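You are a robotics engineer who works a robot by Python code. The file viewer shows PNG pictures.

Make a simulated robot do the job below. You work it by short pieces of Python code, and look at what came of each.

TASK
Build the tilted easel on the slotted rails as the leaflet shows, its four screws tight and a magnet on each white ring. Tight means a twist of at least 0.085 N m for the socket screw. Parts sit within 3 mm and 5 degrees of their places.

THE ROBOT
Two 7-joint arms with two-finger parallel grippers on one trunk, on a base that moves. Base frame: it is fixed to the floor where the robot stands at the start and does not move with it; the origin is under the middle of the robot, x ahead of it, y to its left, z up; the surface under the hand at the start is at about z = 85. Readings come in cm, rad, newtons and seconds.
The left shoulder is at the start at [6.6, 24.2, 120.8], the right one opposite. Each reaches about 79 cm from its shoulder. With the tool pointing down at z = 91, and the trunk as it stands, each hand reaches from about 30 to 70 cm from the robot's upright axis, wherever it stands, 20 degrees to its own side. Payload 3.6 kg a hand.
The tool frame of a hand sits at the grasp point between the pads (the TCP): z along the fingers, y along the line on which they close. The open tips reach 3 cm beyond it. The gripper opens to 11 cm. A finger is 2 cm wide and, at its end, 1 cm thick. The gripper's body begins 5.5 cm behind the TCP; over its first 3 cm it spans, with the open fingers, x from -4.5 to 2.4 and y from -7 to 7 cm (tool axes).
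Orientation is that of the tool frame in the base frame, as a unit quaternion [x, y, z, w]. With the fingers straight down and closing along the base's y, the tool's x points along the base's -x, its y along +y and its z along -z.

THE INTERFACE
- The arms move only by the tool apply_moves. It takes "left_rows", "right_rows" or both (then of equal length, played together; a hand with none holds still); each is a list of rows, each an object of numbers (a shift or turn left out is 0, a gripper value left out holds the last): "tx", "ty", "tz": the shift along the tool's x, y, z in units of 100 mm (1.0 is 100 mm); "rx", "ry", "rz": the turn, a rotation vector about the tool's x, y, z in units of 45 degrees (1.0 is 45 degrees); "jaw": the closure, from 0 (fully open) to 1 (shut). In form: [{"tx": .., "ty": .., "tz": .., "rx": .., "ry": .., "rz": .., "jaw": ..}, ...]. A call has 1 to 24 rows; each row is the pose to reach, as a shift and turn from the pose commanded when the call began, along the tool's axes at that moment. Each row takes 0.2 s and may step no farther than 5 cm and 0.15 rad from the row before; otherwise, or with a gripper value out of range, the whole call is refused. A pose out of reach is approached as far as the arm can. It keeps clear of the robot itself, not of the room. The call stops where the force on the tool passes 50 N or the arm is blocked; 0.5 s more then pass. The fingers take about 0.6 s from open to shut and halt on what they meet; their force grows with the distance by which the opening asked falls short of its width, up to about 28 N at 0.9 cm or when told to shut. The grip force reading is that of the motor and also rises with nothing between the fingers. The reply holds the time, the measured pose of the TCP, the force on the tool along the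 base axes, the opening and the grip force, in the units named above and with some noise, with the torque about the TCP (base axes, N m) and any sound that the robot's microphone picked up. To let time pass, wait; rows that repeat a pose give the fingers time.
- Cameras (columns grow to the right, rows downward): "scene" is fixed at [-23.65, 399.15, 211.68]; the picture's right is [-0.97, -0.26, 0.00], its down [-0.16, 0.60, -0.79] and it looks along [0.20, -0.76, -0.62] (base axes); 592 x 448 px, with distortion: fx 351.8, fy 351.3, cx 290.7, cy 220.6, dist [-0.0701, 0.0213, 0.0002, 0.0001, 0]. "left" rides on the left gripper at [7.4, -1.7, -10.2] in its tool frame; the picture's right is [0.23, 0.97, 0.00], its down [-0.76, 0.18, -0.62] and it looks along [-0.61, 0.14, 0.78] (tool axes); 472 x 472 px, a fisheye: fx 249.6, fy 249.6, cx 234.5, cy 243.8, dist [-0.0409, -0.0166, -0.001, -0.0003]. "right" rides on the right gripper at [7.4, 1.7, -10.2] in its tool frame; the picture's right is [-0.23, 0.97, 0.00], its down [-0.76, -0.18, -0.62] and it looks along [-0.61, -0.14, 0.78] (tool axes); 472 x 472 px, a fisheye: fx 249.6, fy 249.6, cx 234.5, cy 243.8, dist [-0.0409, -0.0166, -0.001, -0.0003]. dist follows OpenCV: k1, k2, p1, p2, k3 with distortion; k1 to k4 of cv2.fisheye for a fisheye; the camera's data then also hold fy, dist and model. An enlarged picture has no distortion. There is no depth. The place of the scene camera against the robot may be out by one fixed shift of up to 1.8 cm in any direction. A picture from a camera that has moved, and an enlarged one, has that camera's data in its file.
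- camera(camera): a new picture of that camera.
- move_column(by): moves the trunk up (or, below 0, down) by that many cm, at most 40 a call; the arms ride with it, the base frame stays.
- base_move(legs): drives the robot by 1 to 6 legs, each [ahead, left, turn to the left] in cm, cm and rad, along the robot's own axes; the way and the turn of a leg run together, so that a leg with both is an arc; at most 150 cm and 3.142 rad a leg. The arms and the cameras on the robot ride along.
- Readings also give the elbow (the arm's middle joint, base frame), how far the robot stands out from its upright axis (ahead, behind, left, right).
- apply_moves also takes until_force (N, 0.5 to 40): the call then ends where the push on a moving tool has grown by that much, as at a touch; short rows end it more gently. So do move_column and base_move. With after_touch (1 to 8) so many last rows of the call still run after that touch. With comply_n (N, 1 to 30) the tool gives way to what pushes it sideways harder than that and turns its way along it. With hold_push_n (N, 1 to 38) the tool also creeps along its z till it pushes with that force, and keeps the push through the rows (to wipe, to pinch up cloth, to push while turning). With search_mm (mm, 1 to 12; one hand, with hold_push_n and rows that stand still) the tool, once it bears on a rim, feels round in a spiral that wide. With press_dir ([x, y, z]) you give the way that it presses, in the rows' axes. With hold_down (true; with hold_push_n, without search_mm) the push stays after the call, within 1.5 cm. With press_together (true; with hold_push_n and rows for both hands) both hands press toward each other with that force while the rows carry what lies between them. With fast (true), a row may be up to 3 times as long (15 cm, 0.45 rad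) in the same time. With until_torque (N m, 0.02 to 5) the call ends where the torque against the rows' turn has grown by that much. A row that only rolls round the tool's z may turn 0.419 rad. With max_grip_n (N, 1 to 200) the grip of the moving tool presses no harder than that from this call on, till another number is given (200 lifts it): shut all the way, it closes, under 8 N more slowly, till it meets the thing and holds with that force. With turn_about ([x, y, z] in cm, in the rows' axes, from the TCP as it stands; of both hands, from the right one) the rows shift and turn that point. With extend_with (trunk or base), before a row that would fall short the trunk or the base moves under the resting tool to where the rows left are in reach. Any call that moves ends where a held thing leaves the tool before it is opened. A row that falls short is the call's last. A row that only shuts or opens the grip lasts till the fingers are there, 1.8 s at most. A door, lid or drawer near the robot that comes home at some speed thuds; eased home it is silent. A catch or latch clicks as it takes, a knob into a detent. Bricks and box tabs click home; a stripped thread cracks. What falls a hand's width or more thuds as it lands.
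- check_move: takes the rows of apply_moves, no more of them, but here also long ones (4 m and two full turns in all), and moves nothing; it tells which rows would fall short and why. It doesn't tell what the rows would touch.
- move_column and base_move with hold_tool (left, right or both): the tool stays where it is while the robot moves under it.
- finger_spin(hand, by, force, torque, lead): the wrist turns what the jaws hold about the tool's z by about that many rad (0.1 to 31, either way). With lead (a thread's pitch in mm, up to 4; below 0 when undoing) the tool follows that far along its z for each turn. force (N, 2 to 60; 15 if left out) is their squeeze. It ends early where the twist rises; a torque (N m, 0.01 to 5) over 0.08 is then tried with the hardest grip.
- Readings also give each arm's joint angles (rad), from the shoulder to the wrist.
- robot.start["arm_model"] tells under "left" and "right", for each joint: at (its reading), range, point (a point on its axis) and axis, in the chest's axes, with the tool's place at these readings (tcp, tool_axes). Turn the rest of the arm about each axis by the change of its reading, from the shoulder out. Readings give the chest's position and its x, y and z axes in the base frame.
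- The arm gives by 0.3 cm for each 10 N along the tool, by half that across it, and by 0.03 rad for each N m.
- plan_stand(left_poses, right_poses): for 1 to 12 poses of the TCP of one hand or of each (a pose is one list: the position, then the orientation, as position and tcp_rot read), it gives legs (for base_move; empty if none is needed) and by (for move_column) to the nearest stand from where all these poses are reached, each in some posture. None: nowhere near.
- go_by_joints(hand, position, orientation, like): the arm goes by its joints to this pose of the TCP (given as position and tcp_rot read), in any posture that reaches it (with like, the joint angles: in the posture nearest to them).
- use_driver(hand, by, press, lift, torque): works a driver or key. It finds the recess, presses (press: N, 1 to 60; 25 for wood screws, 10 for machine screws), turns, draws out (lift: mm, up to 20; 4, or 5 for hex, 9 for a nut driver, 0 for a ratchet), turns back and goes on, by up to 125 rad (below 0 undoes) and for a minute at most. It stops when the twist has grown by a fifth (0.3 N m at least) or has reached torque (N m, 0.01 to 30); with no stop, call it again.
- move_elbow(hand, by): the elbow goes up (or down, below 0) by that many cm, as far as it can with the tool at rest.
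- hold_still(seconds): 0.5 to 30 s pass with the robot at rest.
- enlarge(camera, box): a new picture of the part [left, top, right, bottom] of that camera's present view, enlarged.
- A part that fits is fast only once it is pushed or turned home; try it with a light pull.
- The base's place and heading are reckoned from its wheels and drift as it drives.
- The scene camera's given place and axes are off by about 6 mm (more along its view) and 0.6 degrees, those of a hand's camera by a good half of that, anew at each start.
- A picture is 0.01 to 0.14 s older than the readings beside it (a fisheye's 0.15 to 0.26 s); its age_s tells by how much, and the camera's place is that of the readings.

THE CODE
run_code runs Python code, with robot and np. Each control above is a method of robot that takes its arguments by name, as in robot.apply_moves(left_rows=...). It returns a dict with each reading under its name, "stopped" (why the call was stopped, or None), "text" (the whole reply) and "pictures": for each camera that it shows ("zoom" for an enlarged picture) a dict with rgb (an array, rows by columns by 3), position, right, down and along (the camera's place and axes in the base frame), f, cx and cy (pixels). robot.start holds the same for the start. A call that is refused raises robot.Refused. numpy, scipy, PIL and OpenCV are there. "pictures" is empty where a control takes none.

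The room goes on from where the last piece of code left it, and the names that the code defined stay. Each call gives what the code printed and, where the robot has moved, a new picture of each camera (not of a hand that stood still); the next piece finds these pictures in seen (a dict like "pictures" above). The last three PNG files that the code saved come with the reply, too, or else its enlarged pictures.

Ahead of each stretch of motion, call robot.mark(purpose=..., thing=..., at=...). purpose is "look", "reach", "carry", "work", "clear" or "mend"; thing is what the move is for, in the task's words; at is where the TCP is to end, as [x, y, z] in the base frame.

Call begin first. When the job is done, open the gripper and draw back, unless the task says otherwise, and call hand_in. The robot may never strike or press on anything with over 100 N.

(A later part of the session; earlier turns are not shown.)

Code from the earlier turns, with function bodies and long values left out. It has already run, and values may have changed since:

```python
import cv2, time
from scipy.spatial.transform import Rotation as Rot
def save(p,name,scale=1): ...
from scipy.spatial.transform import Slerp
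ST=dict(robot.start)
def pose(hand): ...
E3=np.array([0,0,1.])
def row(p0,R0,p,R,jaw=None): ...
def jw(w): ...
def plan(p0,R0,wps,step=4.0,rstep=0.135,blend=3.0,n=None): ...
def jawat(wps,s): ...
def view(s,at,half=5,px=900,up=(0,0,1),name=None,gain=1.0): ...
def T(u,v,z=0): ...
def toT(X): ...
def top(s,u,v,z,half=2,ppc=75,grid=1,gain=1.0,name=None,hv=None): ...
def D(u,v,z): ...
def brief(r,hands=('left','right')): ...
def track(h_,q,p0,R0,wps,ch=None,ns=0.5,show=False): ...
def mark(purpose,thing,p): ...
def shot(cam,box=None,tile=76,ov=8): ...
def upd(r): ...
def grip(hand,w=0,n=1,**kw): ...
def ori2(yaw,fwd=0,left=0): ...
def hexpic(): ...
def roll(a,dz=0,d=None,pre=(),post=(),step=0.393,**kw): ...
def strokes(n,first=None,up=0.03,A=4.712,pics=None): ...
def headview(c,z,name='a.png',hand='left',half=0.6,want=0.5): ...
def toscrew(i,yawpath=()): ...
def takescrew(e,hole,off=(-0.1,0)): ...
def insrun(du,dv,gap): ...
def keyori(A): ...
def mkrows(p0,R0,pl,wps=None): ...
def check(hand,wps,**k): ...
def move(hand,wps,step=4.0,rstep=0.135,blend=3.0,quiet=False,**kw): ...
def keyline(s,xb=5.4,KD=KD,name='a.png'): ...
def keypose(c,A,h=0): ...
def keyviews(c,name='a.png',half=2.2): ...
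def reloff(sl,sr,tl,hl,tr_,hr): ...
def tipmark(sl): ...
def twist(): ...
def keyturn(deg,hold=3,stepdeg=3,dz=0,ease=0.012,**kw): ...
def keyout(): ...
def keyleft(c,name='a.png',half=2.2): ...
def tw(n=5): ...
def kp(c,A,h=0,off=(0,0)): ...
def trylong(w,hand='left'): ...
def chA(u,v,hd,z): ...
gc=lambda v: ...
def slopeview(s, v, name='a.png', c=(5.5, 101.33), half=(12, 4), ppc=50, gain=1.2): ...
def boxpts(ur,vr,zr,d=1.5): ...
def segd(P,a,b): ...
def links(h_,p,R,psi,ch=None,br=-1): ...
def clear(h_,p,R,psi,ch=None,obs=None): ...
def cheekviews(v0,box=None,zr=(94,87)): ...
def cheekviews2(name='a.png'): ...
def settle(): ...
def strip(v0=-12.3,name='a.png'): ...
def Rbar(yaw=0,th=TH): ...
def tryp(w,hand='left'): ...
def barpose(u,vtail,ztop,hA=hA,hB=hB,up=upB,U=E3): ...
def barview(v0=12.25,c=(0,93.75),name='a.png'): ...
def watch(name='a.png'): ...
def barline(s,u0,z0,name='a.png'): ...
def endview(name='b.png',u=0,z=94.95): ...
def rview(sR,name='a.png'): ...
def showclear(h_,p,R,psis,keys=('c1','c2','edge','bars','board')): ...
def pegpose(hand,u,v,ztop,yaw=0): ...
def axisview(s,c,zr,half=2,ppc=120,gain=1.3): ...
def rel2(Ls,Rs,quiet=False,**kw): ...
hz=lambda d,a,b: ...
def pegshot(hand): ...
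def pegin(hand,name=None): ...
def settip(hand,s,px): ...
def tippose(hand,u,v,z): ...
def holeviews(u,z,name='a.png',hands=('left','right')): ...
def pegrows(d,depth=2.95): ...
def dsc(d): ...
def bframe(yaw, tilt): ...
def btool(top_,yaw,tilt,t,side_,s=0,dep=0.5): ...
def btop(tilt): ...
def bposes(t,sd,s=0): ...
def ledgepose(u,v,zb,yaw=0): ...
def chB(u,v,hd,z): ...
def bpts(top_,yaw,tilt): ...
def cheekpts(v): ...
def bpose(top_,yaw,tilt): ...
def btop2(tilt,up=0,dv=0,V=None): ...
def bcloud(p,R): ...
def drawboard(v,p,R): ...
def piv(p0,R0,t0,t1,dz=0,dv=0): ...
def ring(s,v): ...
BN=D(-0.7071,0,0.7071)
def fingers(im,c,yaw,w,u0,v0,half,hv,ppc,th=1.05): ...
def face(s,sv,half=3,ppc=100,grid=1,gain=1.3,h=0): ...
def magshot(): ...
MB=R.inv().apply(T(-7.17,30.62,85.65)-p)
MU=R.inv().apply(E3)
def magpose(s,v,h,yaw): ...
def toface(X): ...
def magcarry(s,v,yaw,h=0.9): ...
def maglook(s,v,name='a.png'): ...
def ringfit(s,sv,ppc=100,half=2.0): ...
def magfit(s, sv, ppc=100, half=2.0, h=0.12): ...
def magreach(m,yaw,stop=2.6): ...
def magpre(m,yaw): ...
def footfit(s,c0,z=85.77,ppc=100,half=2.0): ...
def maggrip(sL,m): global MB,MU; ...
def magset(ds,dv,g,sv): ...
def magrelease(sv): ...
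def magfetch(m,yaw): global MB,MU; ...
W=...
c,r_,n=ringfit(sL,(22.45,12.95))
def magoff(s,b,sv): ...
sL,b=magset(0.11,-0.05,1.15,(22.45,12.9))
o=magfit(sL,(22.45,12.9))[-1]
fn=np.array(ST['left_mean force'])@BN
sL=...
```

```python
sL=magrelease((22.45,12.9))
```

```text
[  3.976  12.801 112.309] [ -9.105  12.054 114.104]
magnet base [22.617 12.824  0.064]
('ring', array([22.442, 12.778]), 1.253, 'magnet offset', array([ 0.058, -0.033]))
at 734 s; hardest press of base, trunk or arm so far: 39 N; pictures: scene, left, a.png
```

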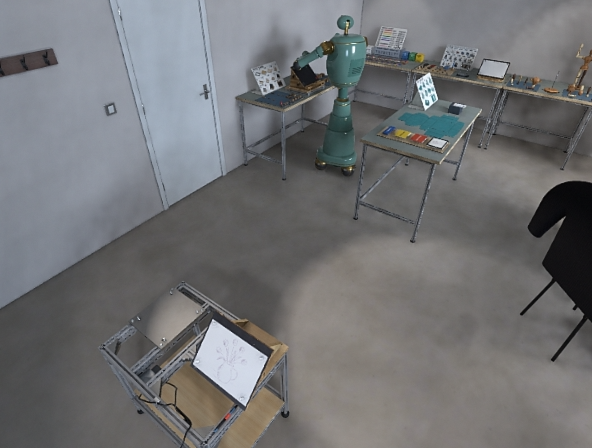

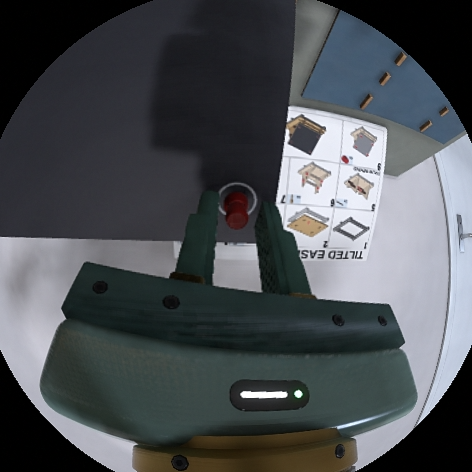

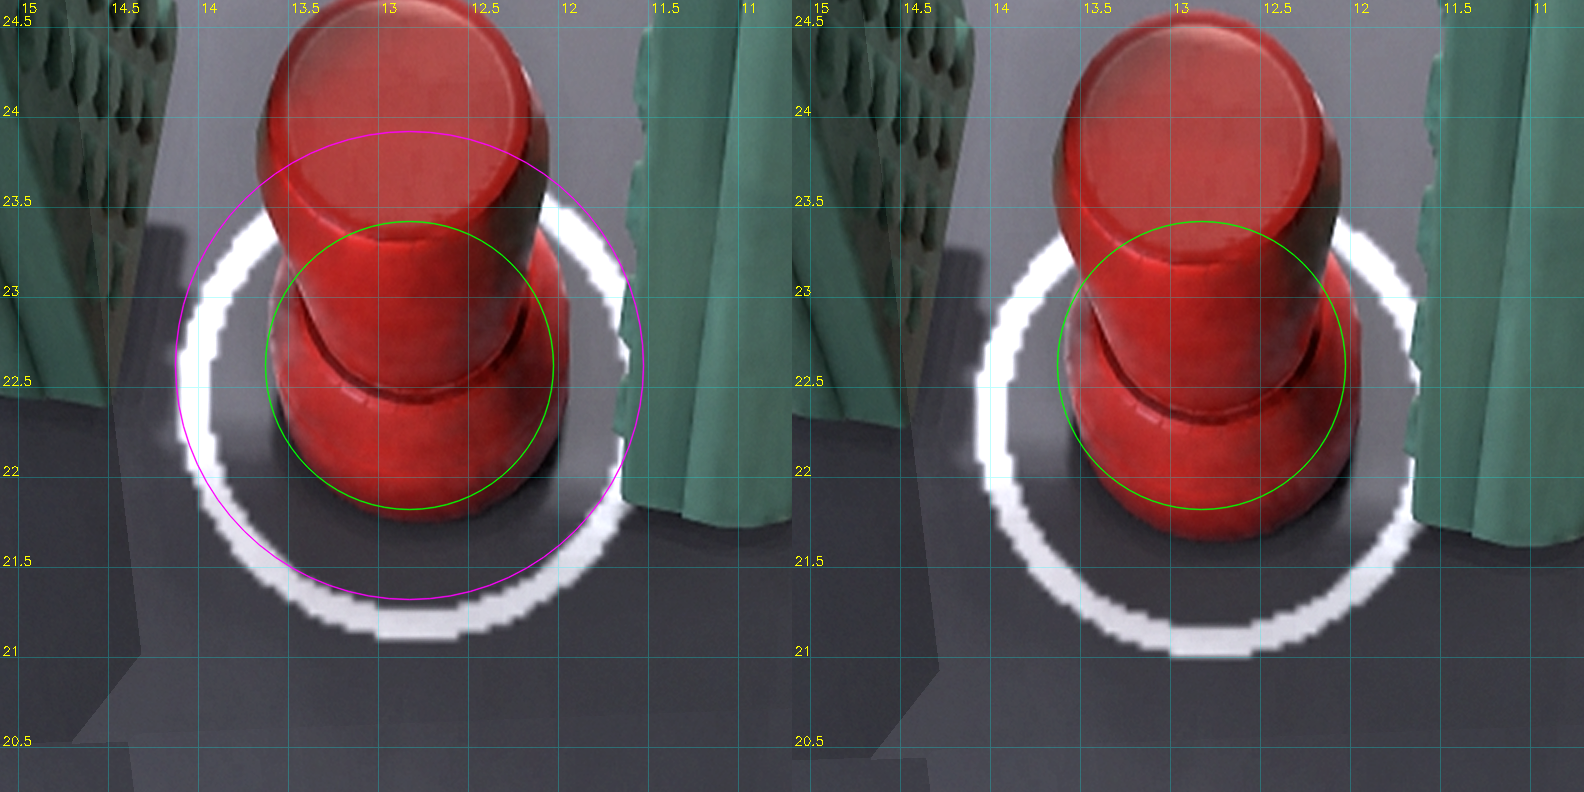

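```python
sL=magfetch((-8.75,55.92),-10)
if sL is not None:
    p0,R0=pose('left');ph,Rh=magpose(3.6,12.95,1.0,-10);sl=Slerp([0,1],Rot.concatenate([R0,Rh]))
    W=[(p0+E3*3,R0),(p0+D(-0.3,-5,8),sl(0.1)),(magpose(2.5,24,5,-10)[0],sl(0.8)),(magpose(3.6,15,4.5,-10)[0],Rh),(ph+BN*1.5,Rh),(ph,Rh)]
    pl=plan(p0,R0,W);print([tuple(toface(p+R.apply(MB)).round(0).astype(int).tolist()) for p,R,_ in pl]);tryp(W,'left')
    w,m_,Q=track('left',np.array(ST['left_joint angles']),*pose('left'),W,show=True);print(w,m_)
```

```text
[(23, 13, 3), (22, 15, 6), (21, 18, 7), (19, 22, 7), (17, 25, 6), (16, 28, 6), (14, 32, 5), (12, 35, 5), (10, 38, 4), (8, 42, 4), (6, 45, 3), (4, 48, 3), (2, 51, 1), (1, 54, 0), (-2, 56, -2), (-3, 56, -4)]
16 every row is in reach 
left T [-8.715 55.892 89.55 ] z [-0.002 -0.002 -1.   ] y [ 0.173  0.985 -0.002] F [-0.1 -1.3  0.2] M [-0.02  0.    0.03] w 2.42 g 0.1
   elbow [-28.4  54.7 130. ] q [0.22, 1.354, -1.028, 1.208, 1.883, -0.841, 0.12]
t 737.8 stopped: None chest [18.11, 24.01, 138.79] base [17.25, 24.57, -0.699]
  | left joints allow a turn about the tool's z of: [3.142, -2.793]
  | hardest press of base, trunk or arm so far: 39 N
left T [-8.686 55.903 89.55 ] z [-0.002 -0.002 -1.   ] y [ 0.173  0.985 -0.002] F [-0.4  0.   0.8] M [0.02 0.02 0.03] w 1.2 g 28.0
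   elbow [-28.5  54.8 130.2] q [0.222, 1.354, -1.028, 1.208, 1.883, -0.843, 0.122]
t 738.3 stopped: None chest [18.1, 24.02, 138.79] base [17.25, 24.57, -0.699]
  | left joints allow a turn about the tool's z of: [3.142, -2.793]
  | hardest press of base, trunk or arm so far: 39 N
[-8.683 55.958 89.471] [-16.593  55.281 100.048]
foot [-8.642 56.003] [-0.051  0.057  3.82 ] [ 0.005 -0.001 -1.   ]
[(-4, 56, -5), (-1, 54, -2), (0, 51, -1), (1, 47, 0), (1, 43, 1), (1, 39, 2), (1, 36, 3), (1, 32, 3), (2, 28, 4), (2, 24, 5), (3, 21, 5), (3, 17, 4), (4, 13, 3), (4, 13, 1)]
14 every row is in reach 
0.7 [ 0.22  1.42 -1.03  1.29  1.89 -0.85  0.16] e 0.000 elb [-28.  55. 132.]
1.5 [ 0.22  1.53 -1.03  1.49  1.8  -0.81  0.32] e 0.000 elb [-29.  56. 135.]
2.0 [ 0.22  1.61 -1.03  1.67  1.65 -0.76  0.52] e 0.000 elb [-29.  56. 138.]
3.0 [ 0.24  1.16 -1.07  2.38  0.55 -1.66  1.96] e 0.000 elb [-28.  52. 125.]
4.9 [ 0.33  0.73 -1.12  2.18  0.43 -1.94  1.98] e 0.000 elb [-27.  42. 115.]
6.0 [ 0.36  0.71 -1.14  2.12  0.41 -1.88  1.96] e 0.000 elb [-26.  42. 115.]
0.0002655996821029337 0.12915577768226516
at 738 s; hardest press of base, trunk or arm so far: 39 N; pictures: scene, left, a.png
```

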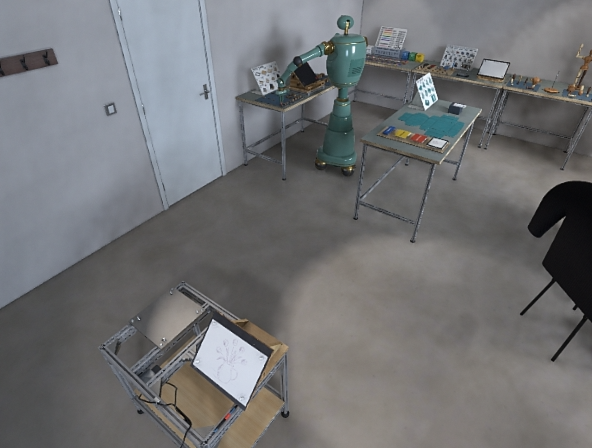

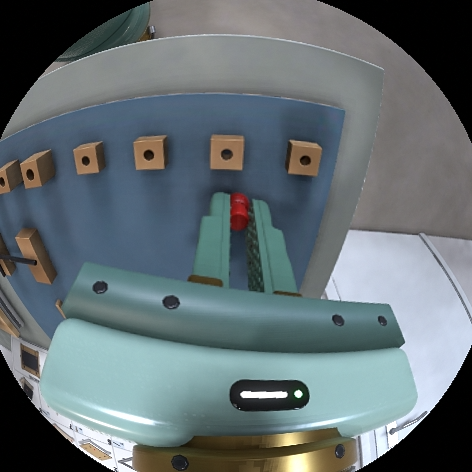

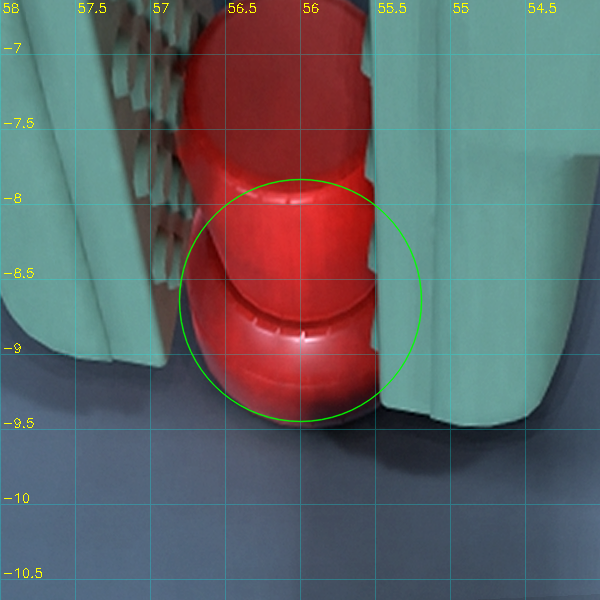

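```python
mark('carry','magnet',W[-1][0])
r=move('left',W);settle()
sL,b=maglook(3.5,13);print(ringfit(sL,(3.35,12.95)));d=magoff(sL,b,(3.35,12.95));print(d)
```

```text
left T [-10.306  12.932  99.58 ] z [ 0.703  0.003 -0.711] y [0.123 0.984 0.126] F [ 0.7 -0.7 -0.2] M [ 0.02 -0.02 -0.01] w 1.21 g 28.2
   elbow [-25.6  41.7 115.7] q [0.396, 0.73, -1.187, 2.131, 0.435, -1.901, 2.004]
t 741.6 stopped: None chest [18.12, 24.03, 138.75] base [17.25, 24.57, -0.699]
  | left joints allow a turn about the tool's z of: [5.934, -2.094]
  | hardest press of base, trunk or arm so far: 39 N
[-10.264  12.932  99.564] [-23.333  12.245 101.47 ]
magnet base [ 3.499 12.986  1.11 ]
(array([ 3.344, 12.976]), np.float64(1.236088197496759), 94)
[-0.102 -0.005 -1.215]
at 742 s; hardest press of base, trunk or arm so far: 39 N; pictures: scene, left, a.png
```

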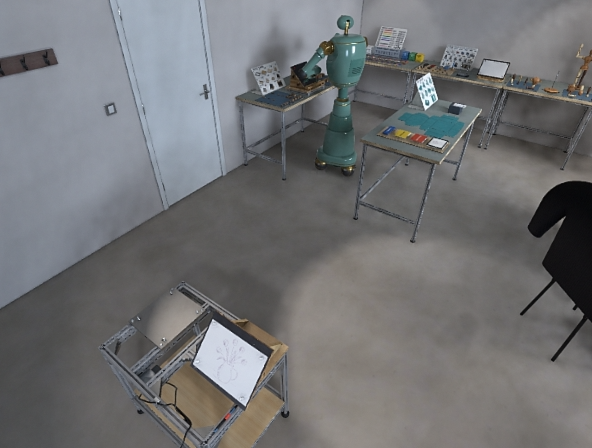

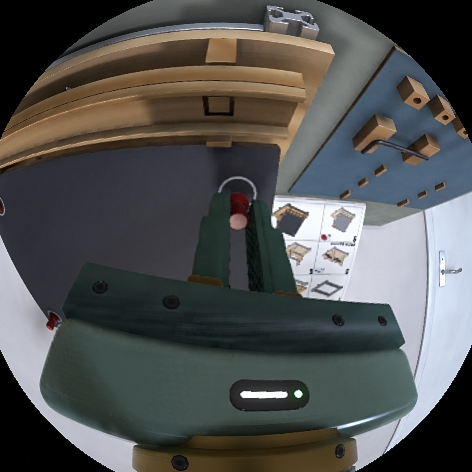

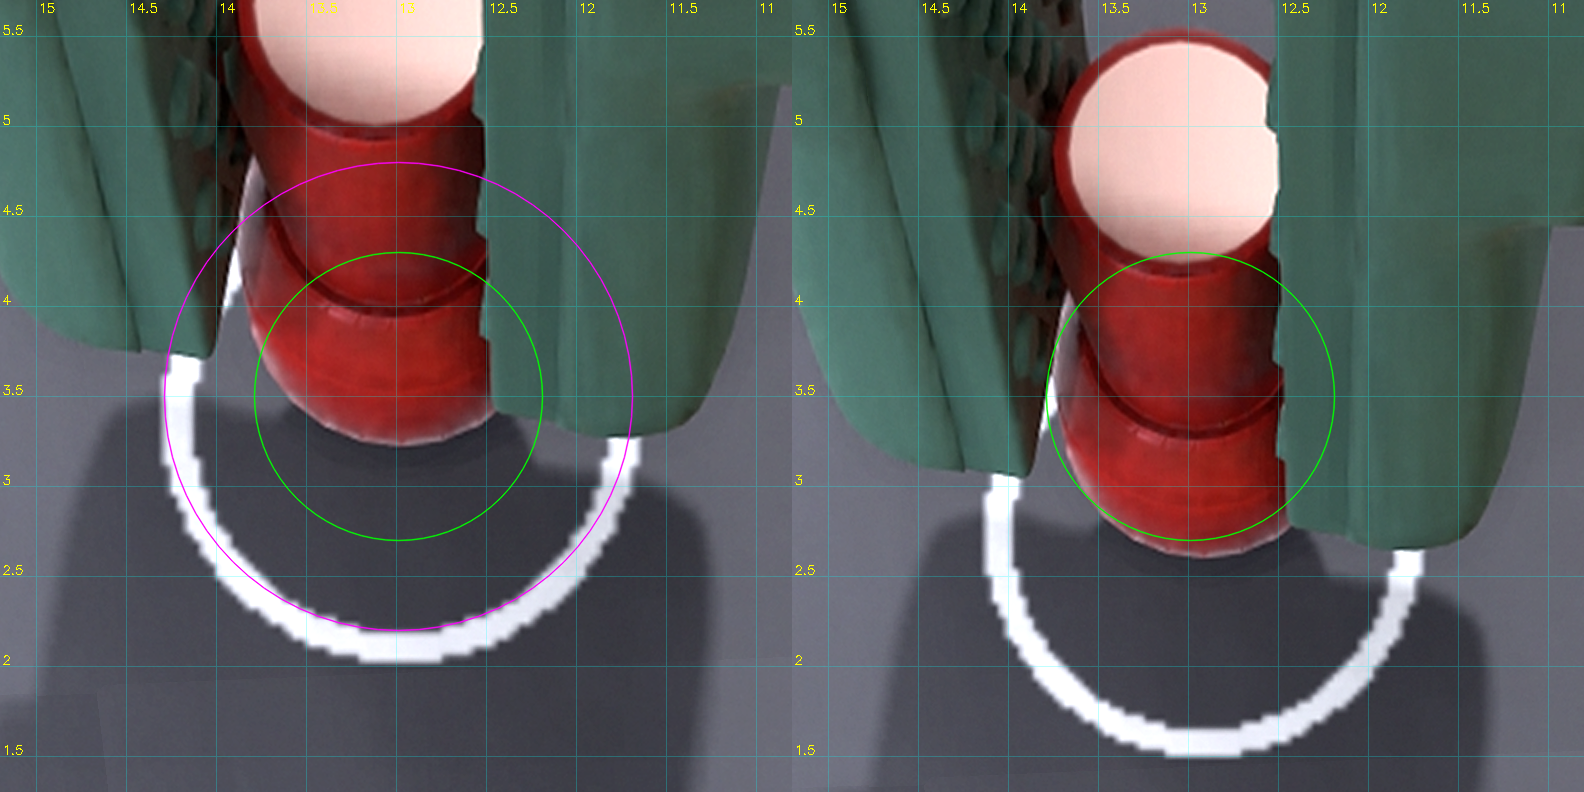

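```python
sL,b=magset(0.08,0.03,1.17,(3.35,12.95))
o=magfit(sL,(3.35,12.95))[-1];fn=np.array(ST['left_mean force'])@BN
if fn>1.0 and np.linalg.norm(o-[0.17,0])<0.16:
    sL=magrelease((3.35,12.95))
    sV=shot('left',[150,0,380,170]);save(view(sV,T(-14,11.5,91),7,900,gain=1.1),'b.png')
```

```text
left T [-9.53  13.025 99.   ] z [ 0.705  0.003 -0.709] y [0.123 0.984 0.126] F [-1.3  0.7  2.8] M [ 0.06 -0.01  0.01] w 1.21 g 28.1
   elbow [-25.6  41.7 115.8] q [0.408, 0.731, -1.192, 2.096, 0.421, -1.857, 1.99]
t 743.8 stopped: None chest [18.06, 24.01, 138.75] base [17.25, 24.57, -0.699]
  | left joints allow a turn about the tool's z of: [5.934, -2.094]
  | hardest press of base, trunk or arm so far: 39 N
force [0.45  0.617 2.096]
[-9.435 12.944 98.978] [-22.508  12.26  100.859]
magnet base [ 3.678 12.998  0.11 ]
('ring', array([ 3.408, 12.835]), 1.23, 'magnet offset', array([0.222, 0.139]))
[-9.406 12.922 98.944] [-22.479  12.239 100.829]
magnet base [ 3.672 12.976  0.065]
('ring', array([ 3.433, 12.836]), 1.245, 'magnet offset', array([0.039, 0.109]))
at 745 s; hardest press of base, trunk or arm so far: 39 N; pictures: scene, left, a.png, b.png
```

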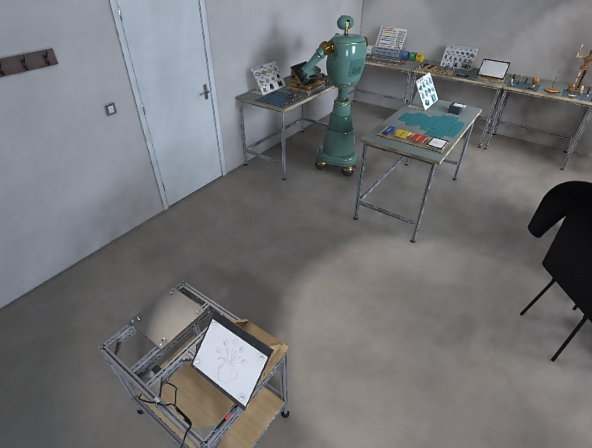

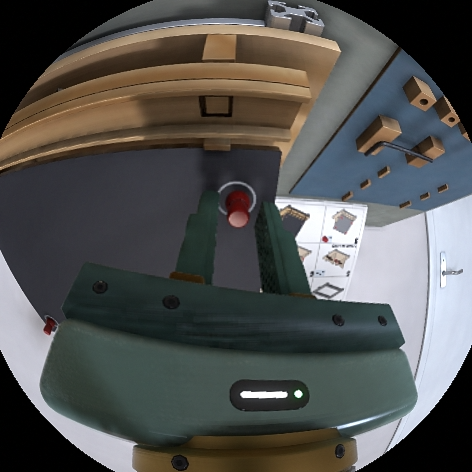

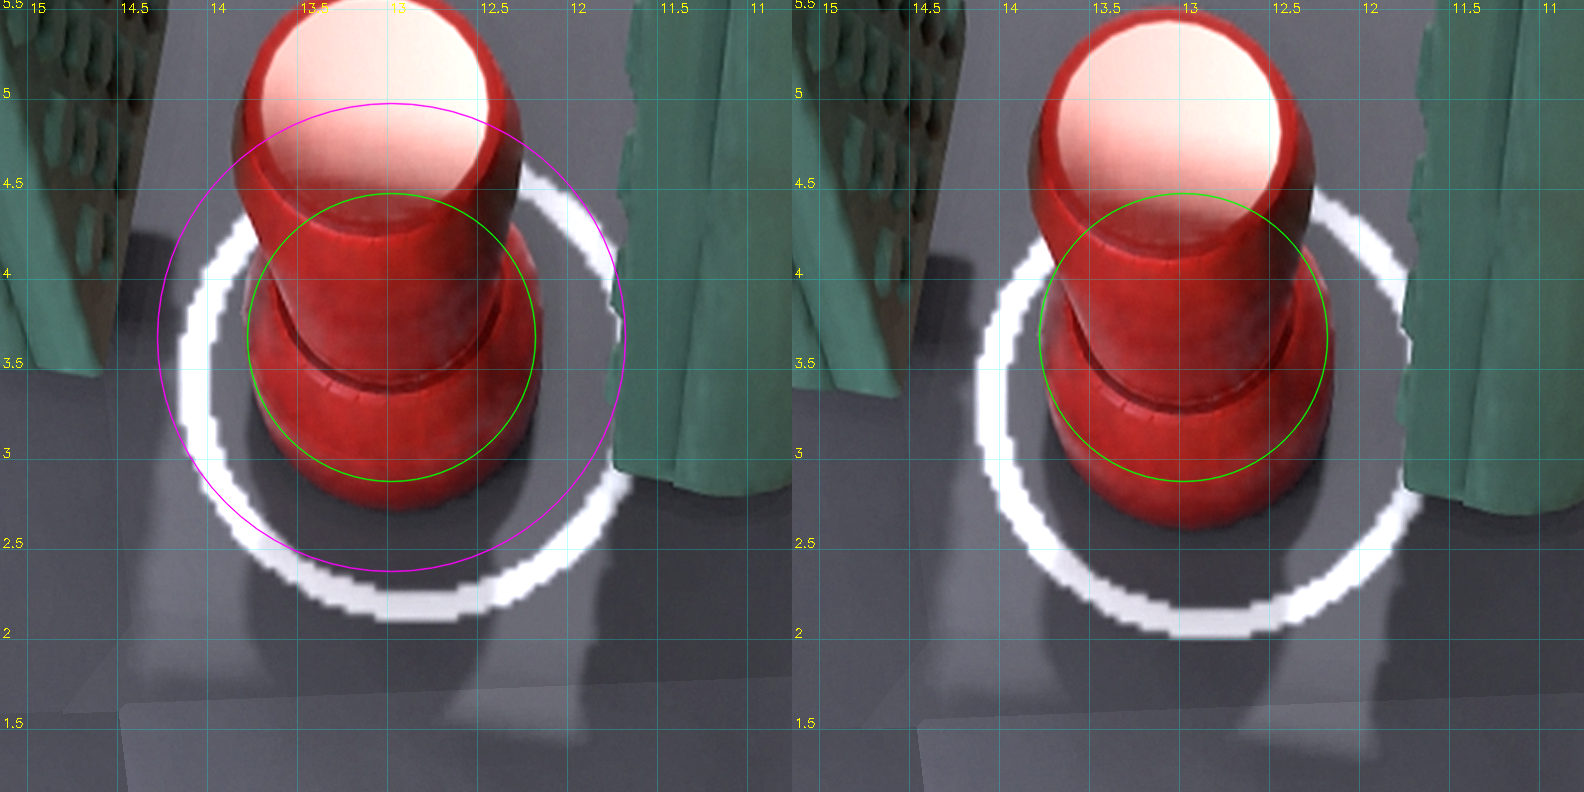

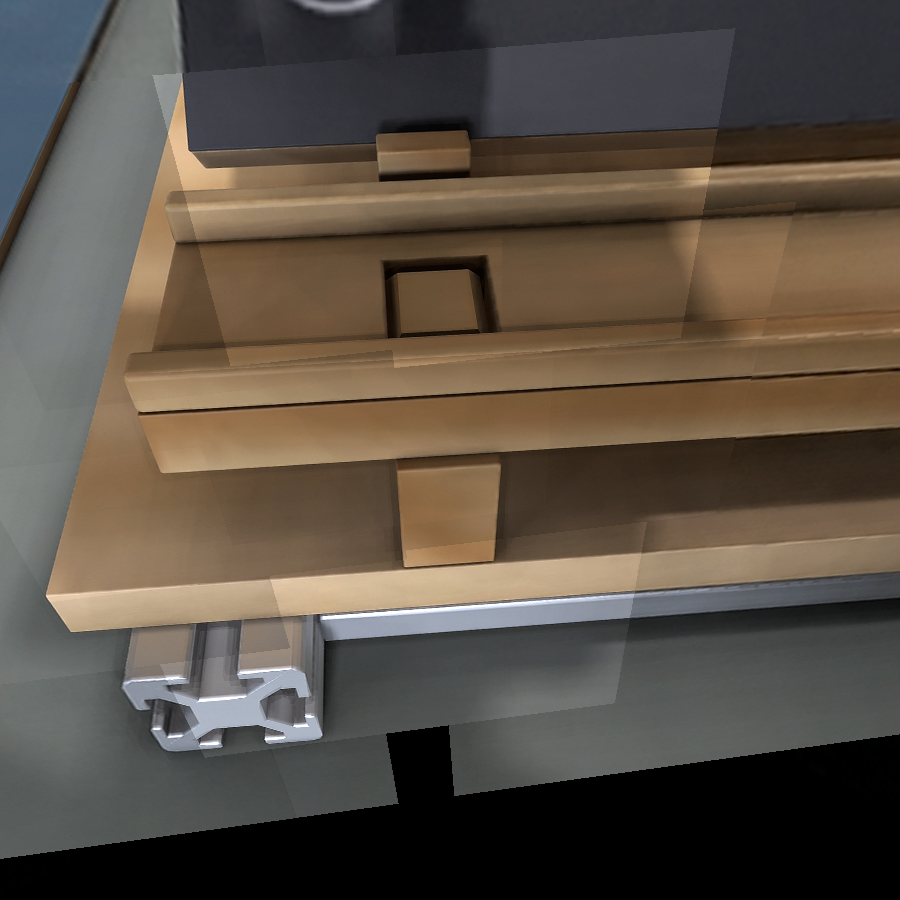

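```python
p0,R0=pose('left');Re=ori2(-40,15,-15);pR0,RR0=pose('right')
WL=[(p0+BN*3.2,R0,jw(2.6)),(p0+BN*6+D(1,5,3),Slerp([0,1],Rot.concatenate([R0,Re]))(0.2),jw(5)),(T(-8,28,116),Re,jw(11))]
tryp(WL,'left');pl=plan(p0,R0,WL,4,0.135,2.0);print([tuple(toface(p+R.apply([0,0,2.84])).round(1).tolist()) for p,R,_ in pl],[round(11*(1-jawat(WL,s)),1) for p,R,s in pl])
rows=[row(p0,R0,p,R,jawat(WL,s)) for p,R,s in pl];rr=[{'jaw':float(jw(3.44+(11-3.44)*(i+1)/len(rows)))} for i in range(len(rows))]
rr=[{'jaw':max(0.0,x['jaw'])} for x in rr]
t=robot.check_move(left_rows=rows)['text'];print(t)
```

```text
8 every row is in reach 
[(3.6, 13.1, 3.2), (4.7, 15.1, 6.2), (6.2, 17.7, 8.3), (8.2, 19.9, 9.4), (10.3, 22.0, 10.3), (12.3, 24.1, 11.2), (14.4, 26.3, 12.1), (15.3, 27.3, 12.6)] [2.6, 5.0, 5.0, 11.0, 11.0, 11.0, 11.0, 11.0]
every row is in reach
at 745 s; hardest press of base, trunk or arm so far: 39 N; pictures: scene
```

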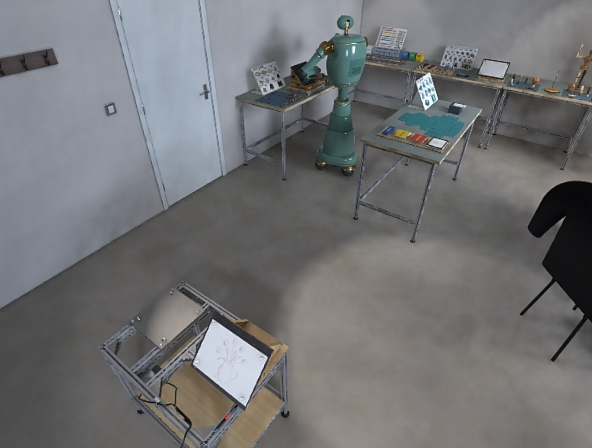

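```python
WL=[(p0+BN*5.2,R0,jw(2.8)),(p0+BN*7.5+D(1,5,3),Slerp([0,1],Rot.concatenate([R0,Re]))(0.2),jw(6)),(T(-8,28,116),Re,jw(11))]
pl=plan(p0,R0,WL,3.4,0.135,1.5);print([tuple(toface(p+R.apply([0,0,2.84])).round(1).tolist()) for p,R,_ in pl])
rows=[row(p0,R0,p,R,jawat(WL,s)) for p,R,s in pl];rr=[{'jaw':0.0} for _ in rows]
t=robot.check_move(left_rows=rows)['text'];print(t)
if 'every row' in t:
    mark('clear','magnet',WL[-1][0])
    r=upd(robot.apply_moves(left_rows=rows,right_rows=rr));brief(r)
    upd(robot.hold_still(seconds=3))
    sL=shot('left',[20,20,452,320]);sR=shot('right',[120,60,380,310])
    save(view(sL,T(0,0,99),22,1100,gain=1.2),'a.png');save(view(sR,T(0,0,99),22,1100,gain=1.2),'b.png')
    RG=[(3.4,12.9),(22.45,12.9),(3.4,-12.95),(22.45,-12.95)]
    save(np.vstack([np.hstack([face(s,sv,3,60,1,1.3) for sv in RG]) for s in(sL,sR)]),'c.png')
```

```text
[(3.6, 13.0, 2.9), (3.7, 13.3, 6.2), (4.9, 15.4, 8.2), (6.2, 17.8, 9.9), (8.2, 19.9, 10.6), (10.3, 22.0, 11.1), (12.3, 24.1, 11.7), (14.4, 26.3, 12.3), (15.3, 27.3, 12.6)]
left hand would fall short: row 5, 6, 7, 8, 9 (row 5: joint 4 at its end (1 is at the shoulder); short by 3.2 cm and 0.122 rad; another posture of the arm reaches the last pose; with extend_with the robot looks for a place from which the rows are in reach)
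at 745 s; hardest press of base, trunk or arm so far: 39 N; pictures: scene
```

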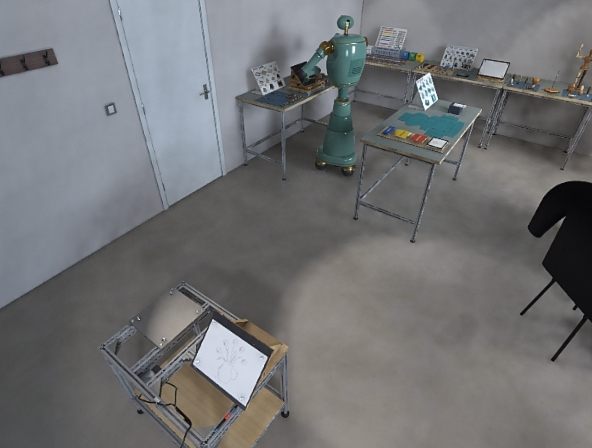

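```python
WL=[(p0+BN*4.6,R0,jw(2.8)),(p0+BN*6+D(2,5,2.5),Slerp([0,1],Rot.concatenate([R0,Re]))(0.35),jw(6)),(T(-7,29,114),Re,jw(11))]
pl=plan(p0,R0,WL,3.4,0.135,1.2);print([tuple(toface(p+R.apply([0,0,2.84])).round(1).tolist()) for p,R,_ in pl])
rows=[row(p0,R0,p,R,jawat(WL,s)) for p,R,s in pl];rr=[{'jaw':0.0} for _ in rows]
t=robot.check_move(left_rows=rows)['text'];print(t)
if 'every row' in t:
    mark('clear','magnet',WL[-1][0])
    r=upd(robot.apply_moves(left_rows=rows,right_rows=rr));brief(r)
    upd(robot.hold_still(seconds=3))
    sL=shot('left',[20,20,452,320]);sR=shot('right',[120,60,380,310])
    save(view(sL,T(0,0,99),22,1100,gain=1.2),'a.png');save(view(sR,T(0,0,99),22,1100,gain=1.2),'b.png')
    RG=[(3.4,12.9),(22.45,12.9),(3.4,-12.95),(22.45,-12.95)]
    save(np.vstack([np.hstack([face(s,sv,3,60,1,1.3) for sv in RG]) for s in(sL,sR)]),'c.png')
```

```text
[(3.6, 13.0, 2.9), (3.8, 13.4, 5.8), (5.2, 15.7, 6.8), (6.6, 18.0, 7.6), (8.4, 20.3, 8.2), (10.2, 22.6, 8.9), (12.0, 24.9, 9.5), (13.8, 27.2, 10.2), (14.6, 28.3, 10.5)]
every row is in reach
left T [ -6.887  29.271 113.82 ] z [ 0.249 -0.264 -0.932] y [ 0.672  0.74  -0.03 ] F [ 0.3 -0.1 -0.4] M [0. 0. 0.] w 10.93 g 0.1
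   elbow [-29.   56.2 139.3] q [0.62, 1.623, -0.885, 2.255, 1.63, -1.117, 0.621]
right T [-13.388 -33.857 119.69 ] z [-0.004  0.555 -0.832] y [-0.703  0.589  0.397] F [-0.5 -0.1 -0.1] M [0.02 0.01 0.02] w 10.97 g 0.0
   elbow [-41.7 -44.2 130.8] q [1.222, 0.74, -1.016, 1.279, 2.517, -2.084, 0.103]
t 748.0 stopped: None chest [18.11, 24.01, 138.75] base [17.25, 24.57, -0.699]
  | left joints allow a turn about the tool's z of: [3.491, -2.269]
  | right joints allow a turn about the tool's z of: [3.316, -3.665]
  | hardest press of base, trunk or arm so far: 39 N
at 751 s; hardest press of base, trunk or arm so far: 39 N; pictures: scene, right, left, a.png, b.png, c.png
```

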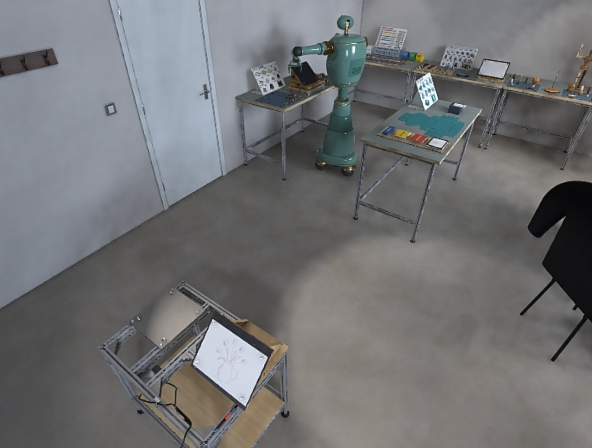

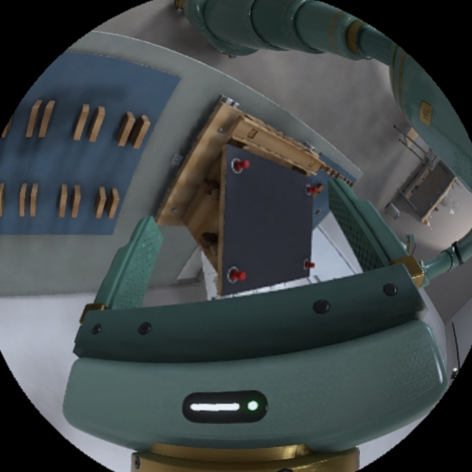

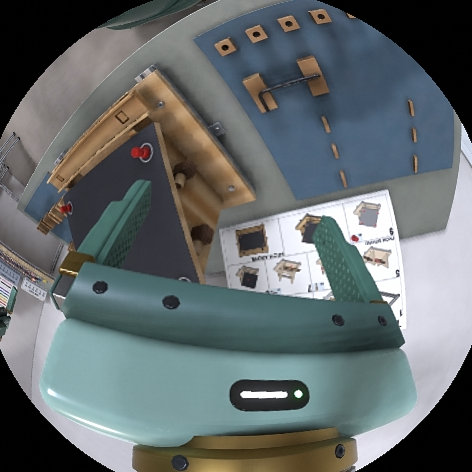

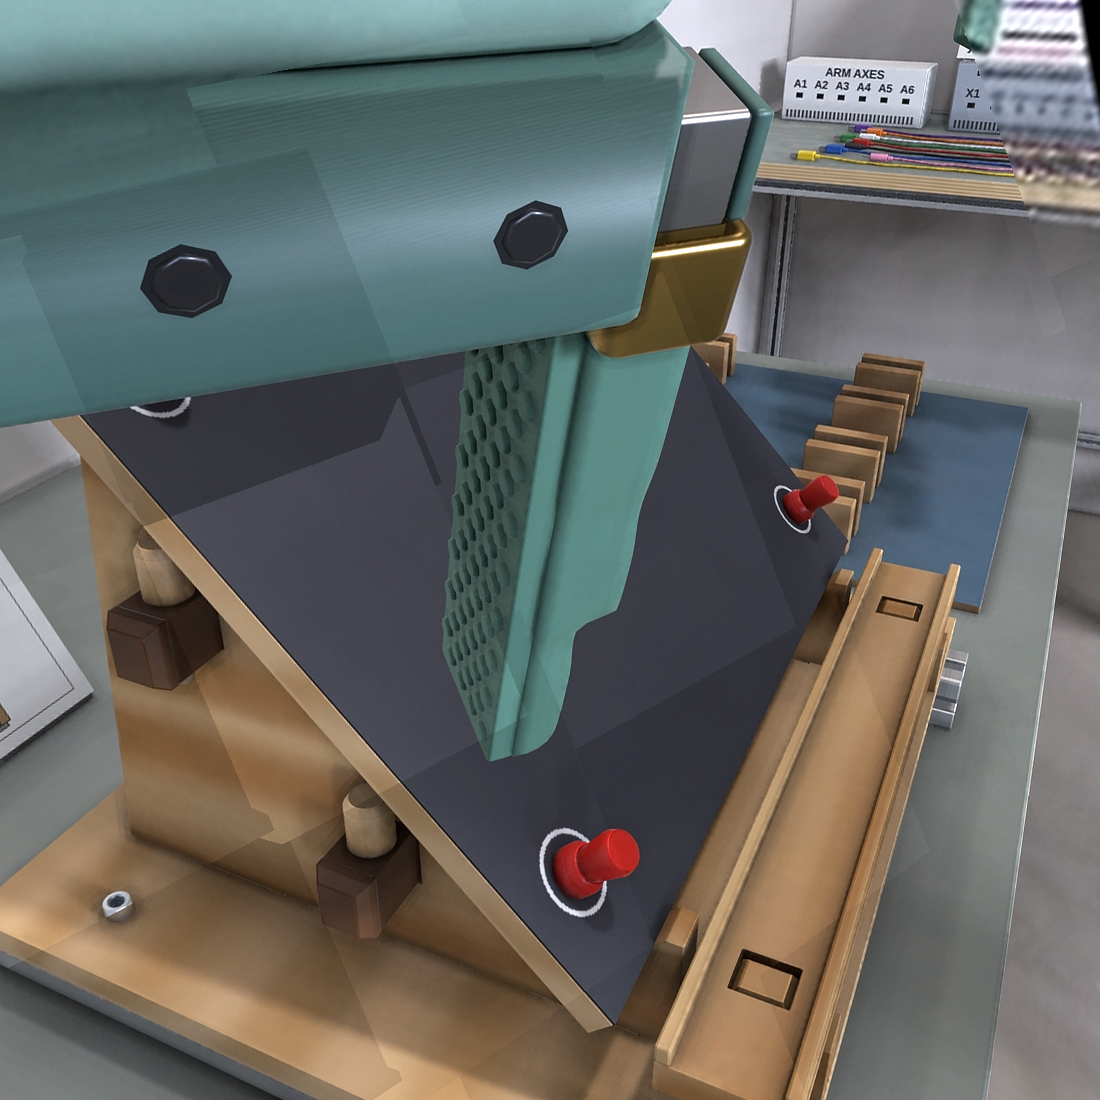

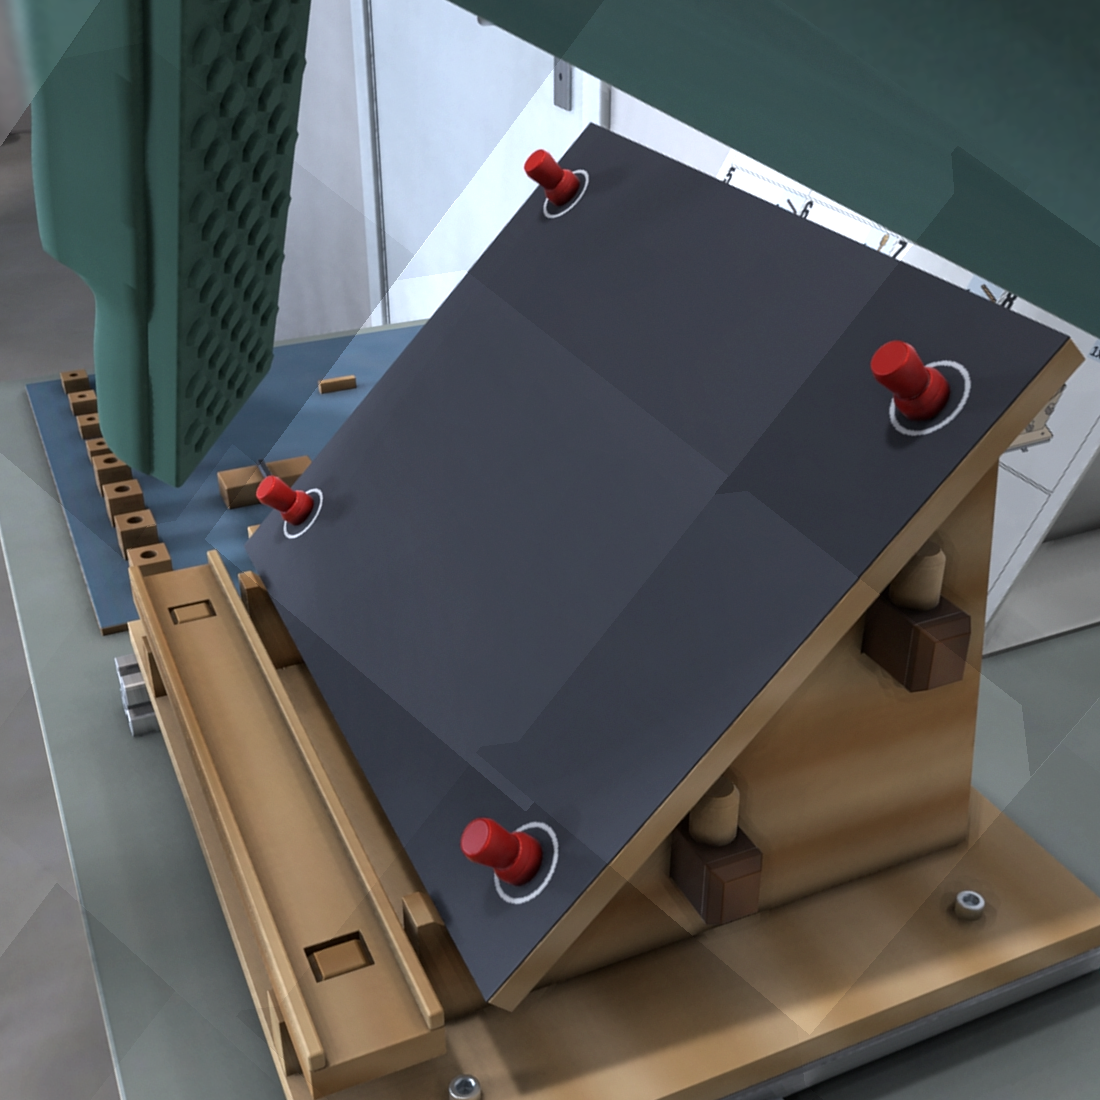

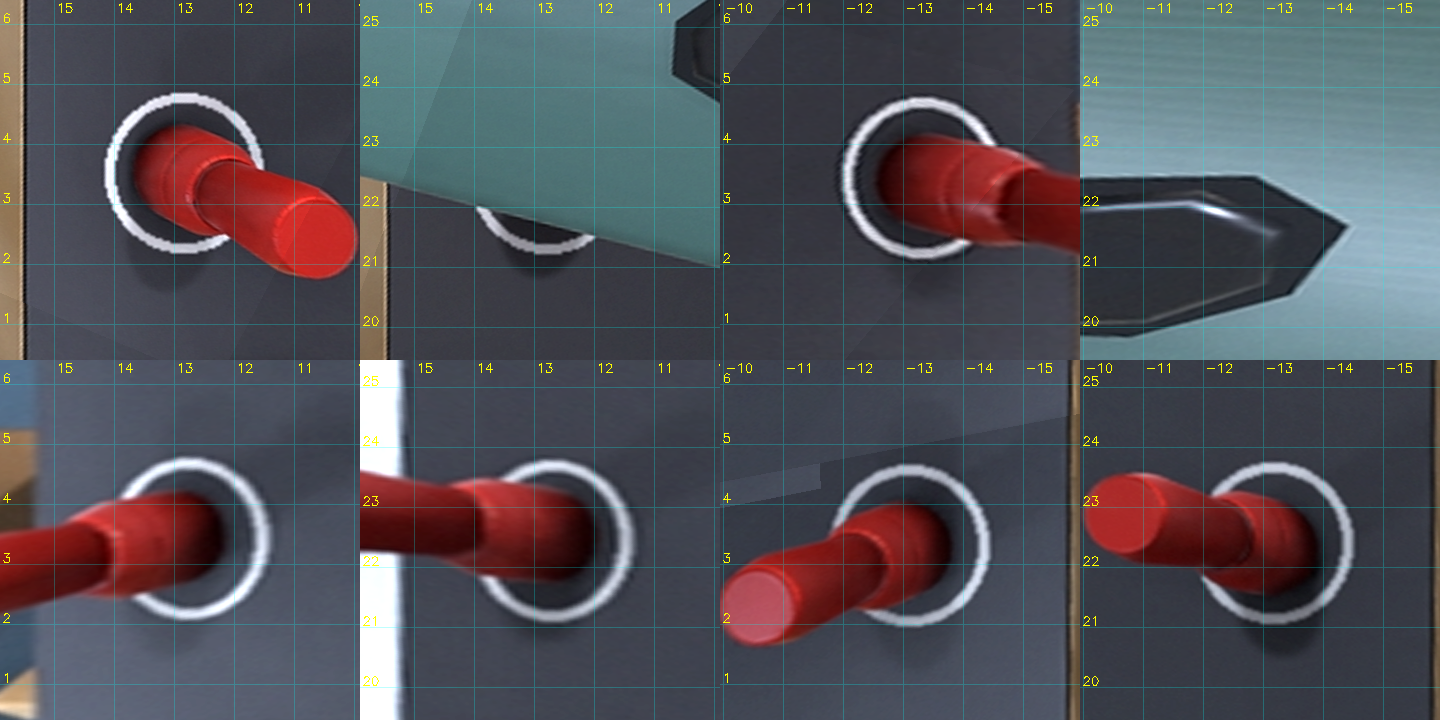

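Request:
hand_in()

```text
Handed in.
```

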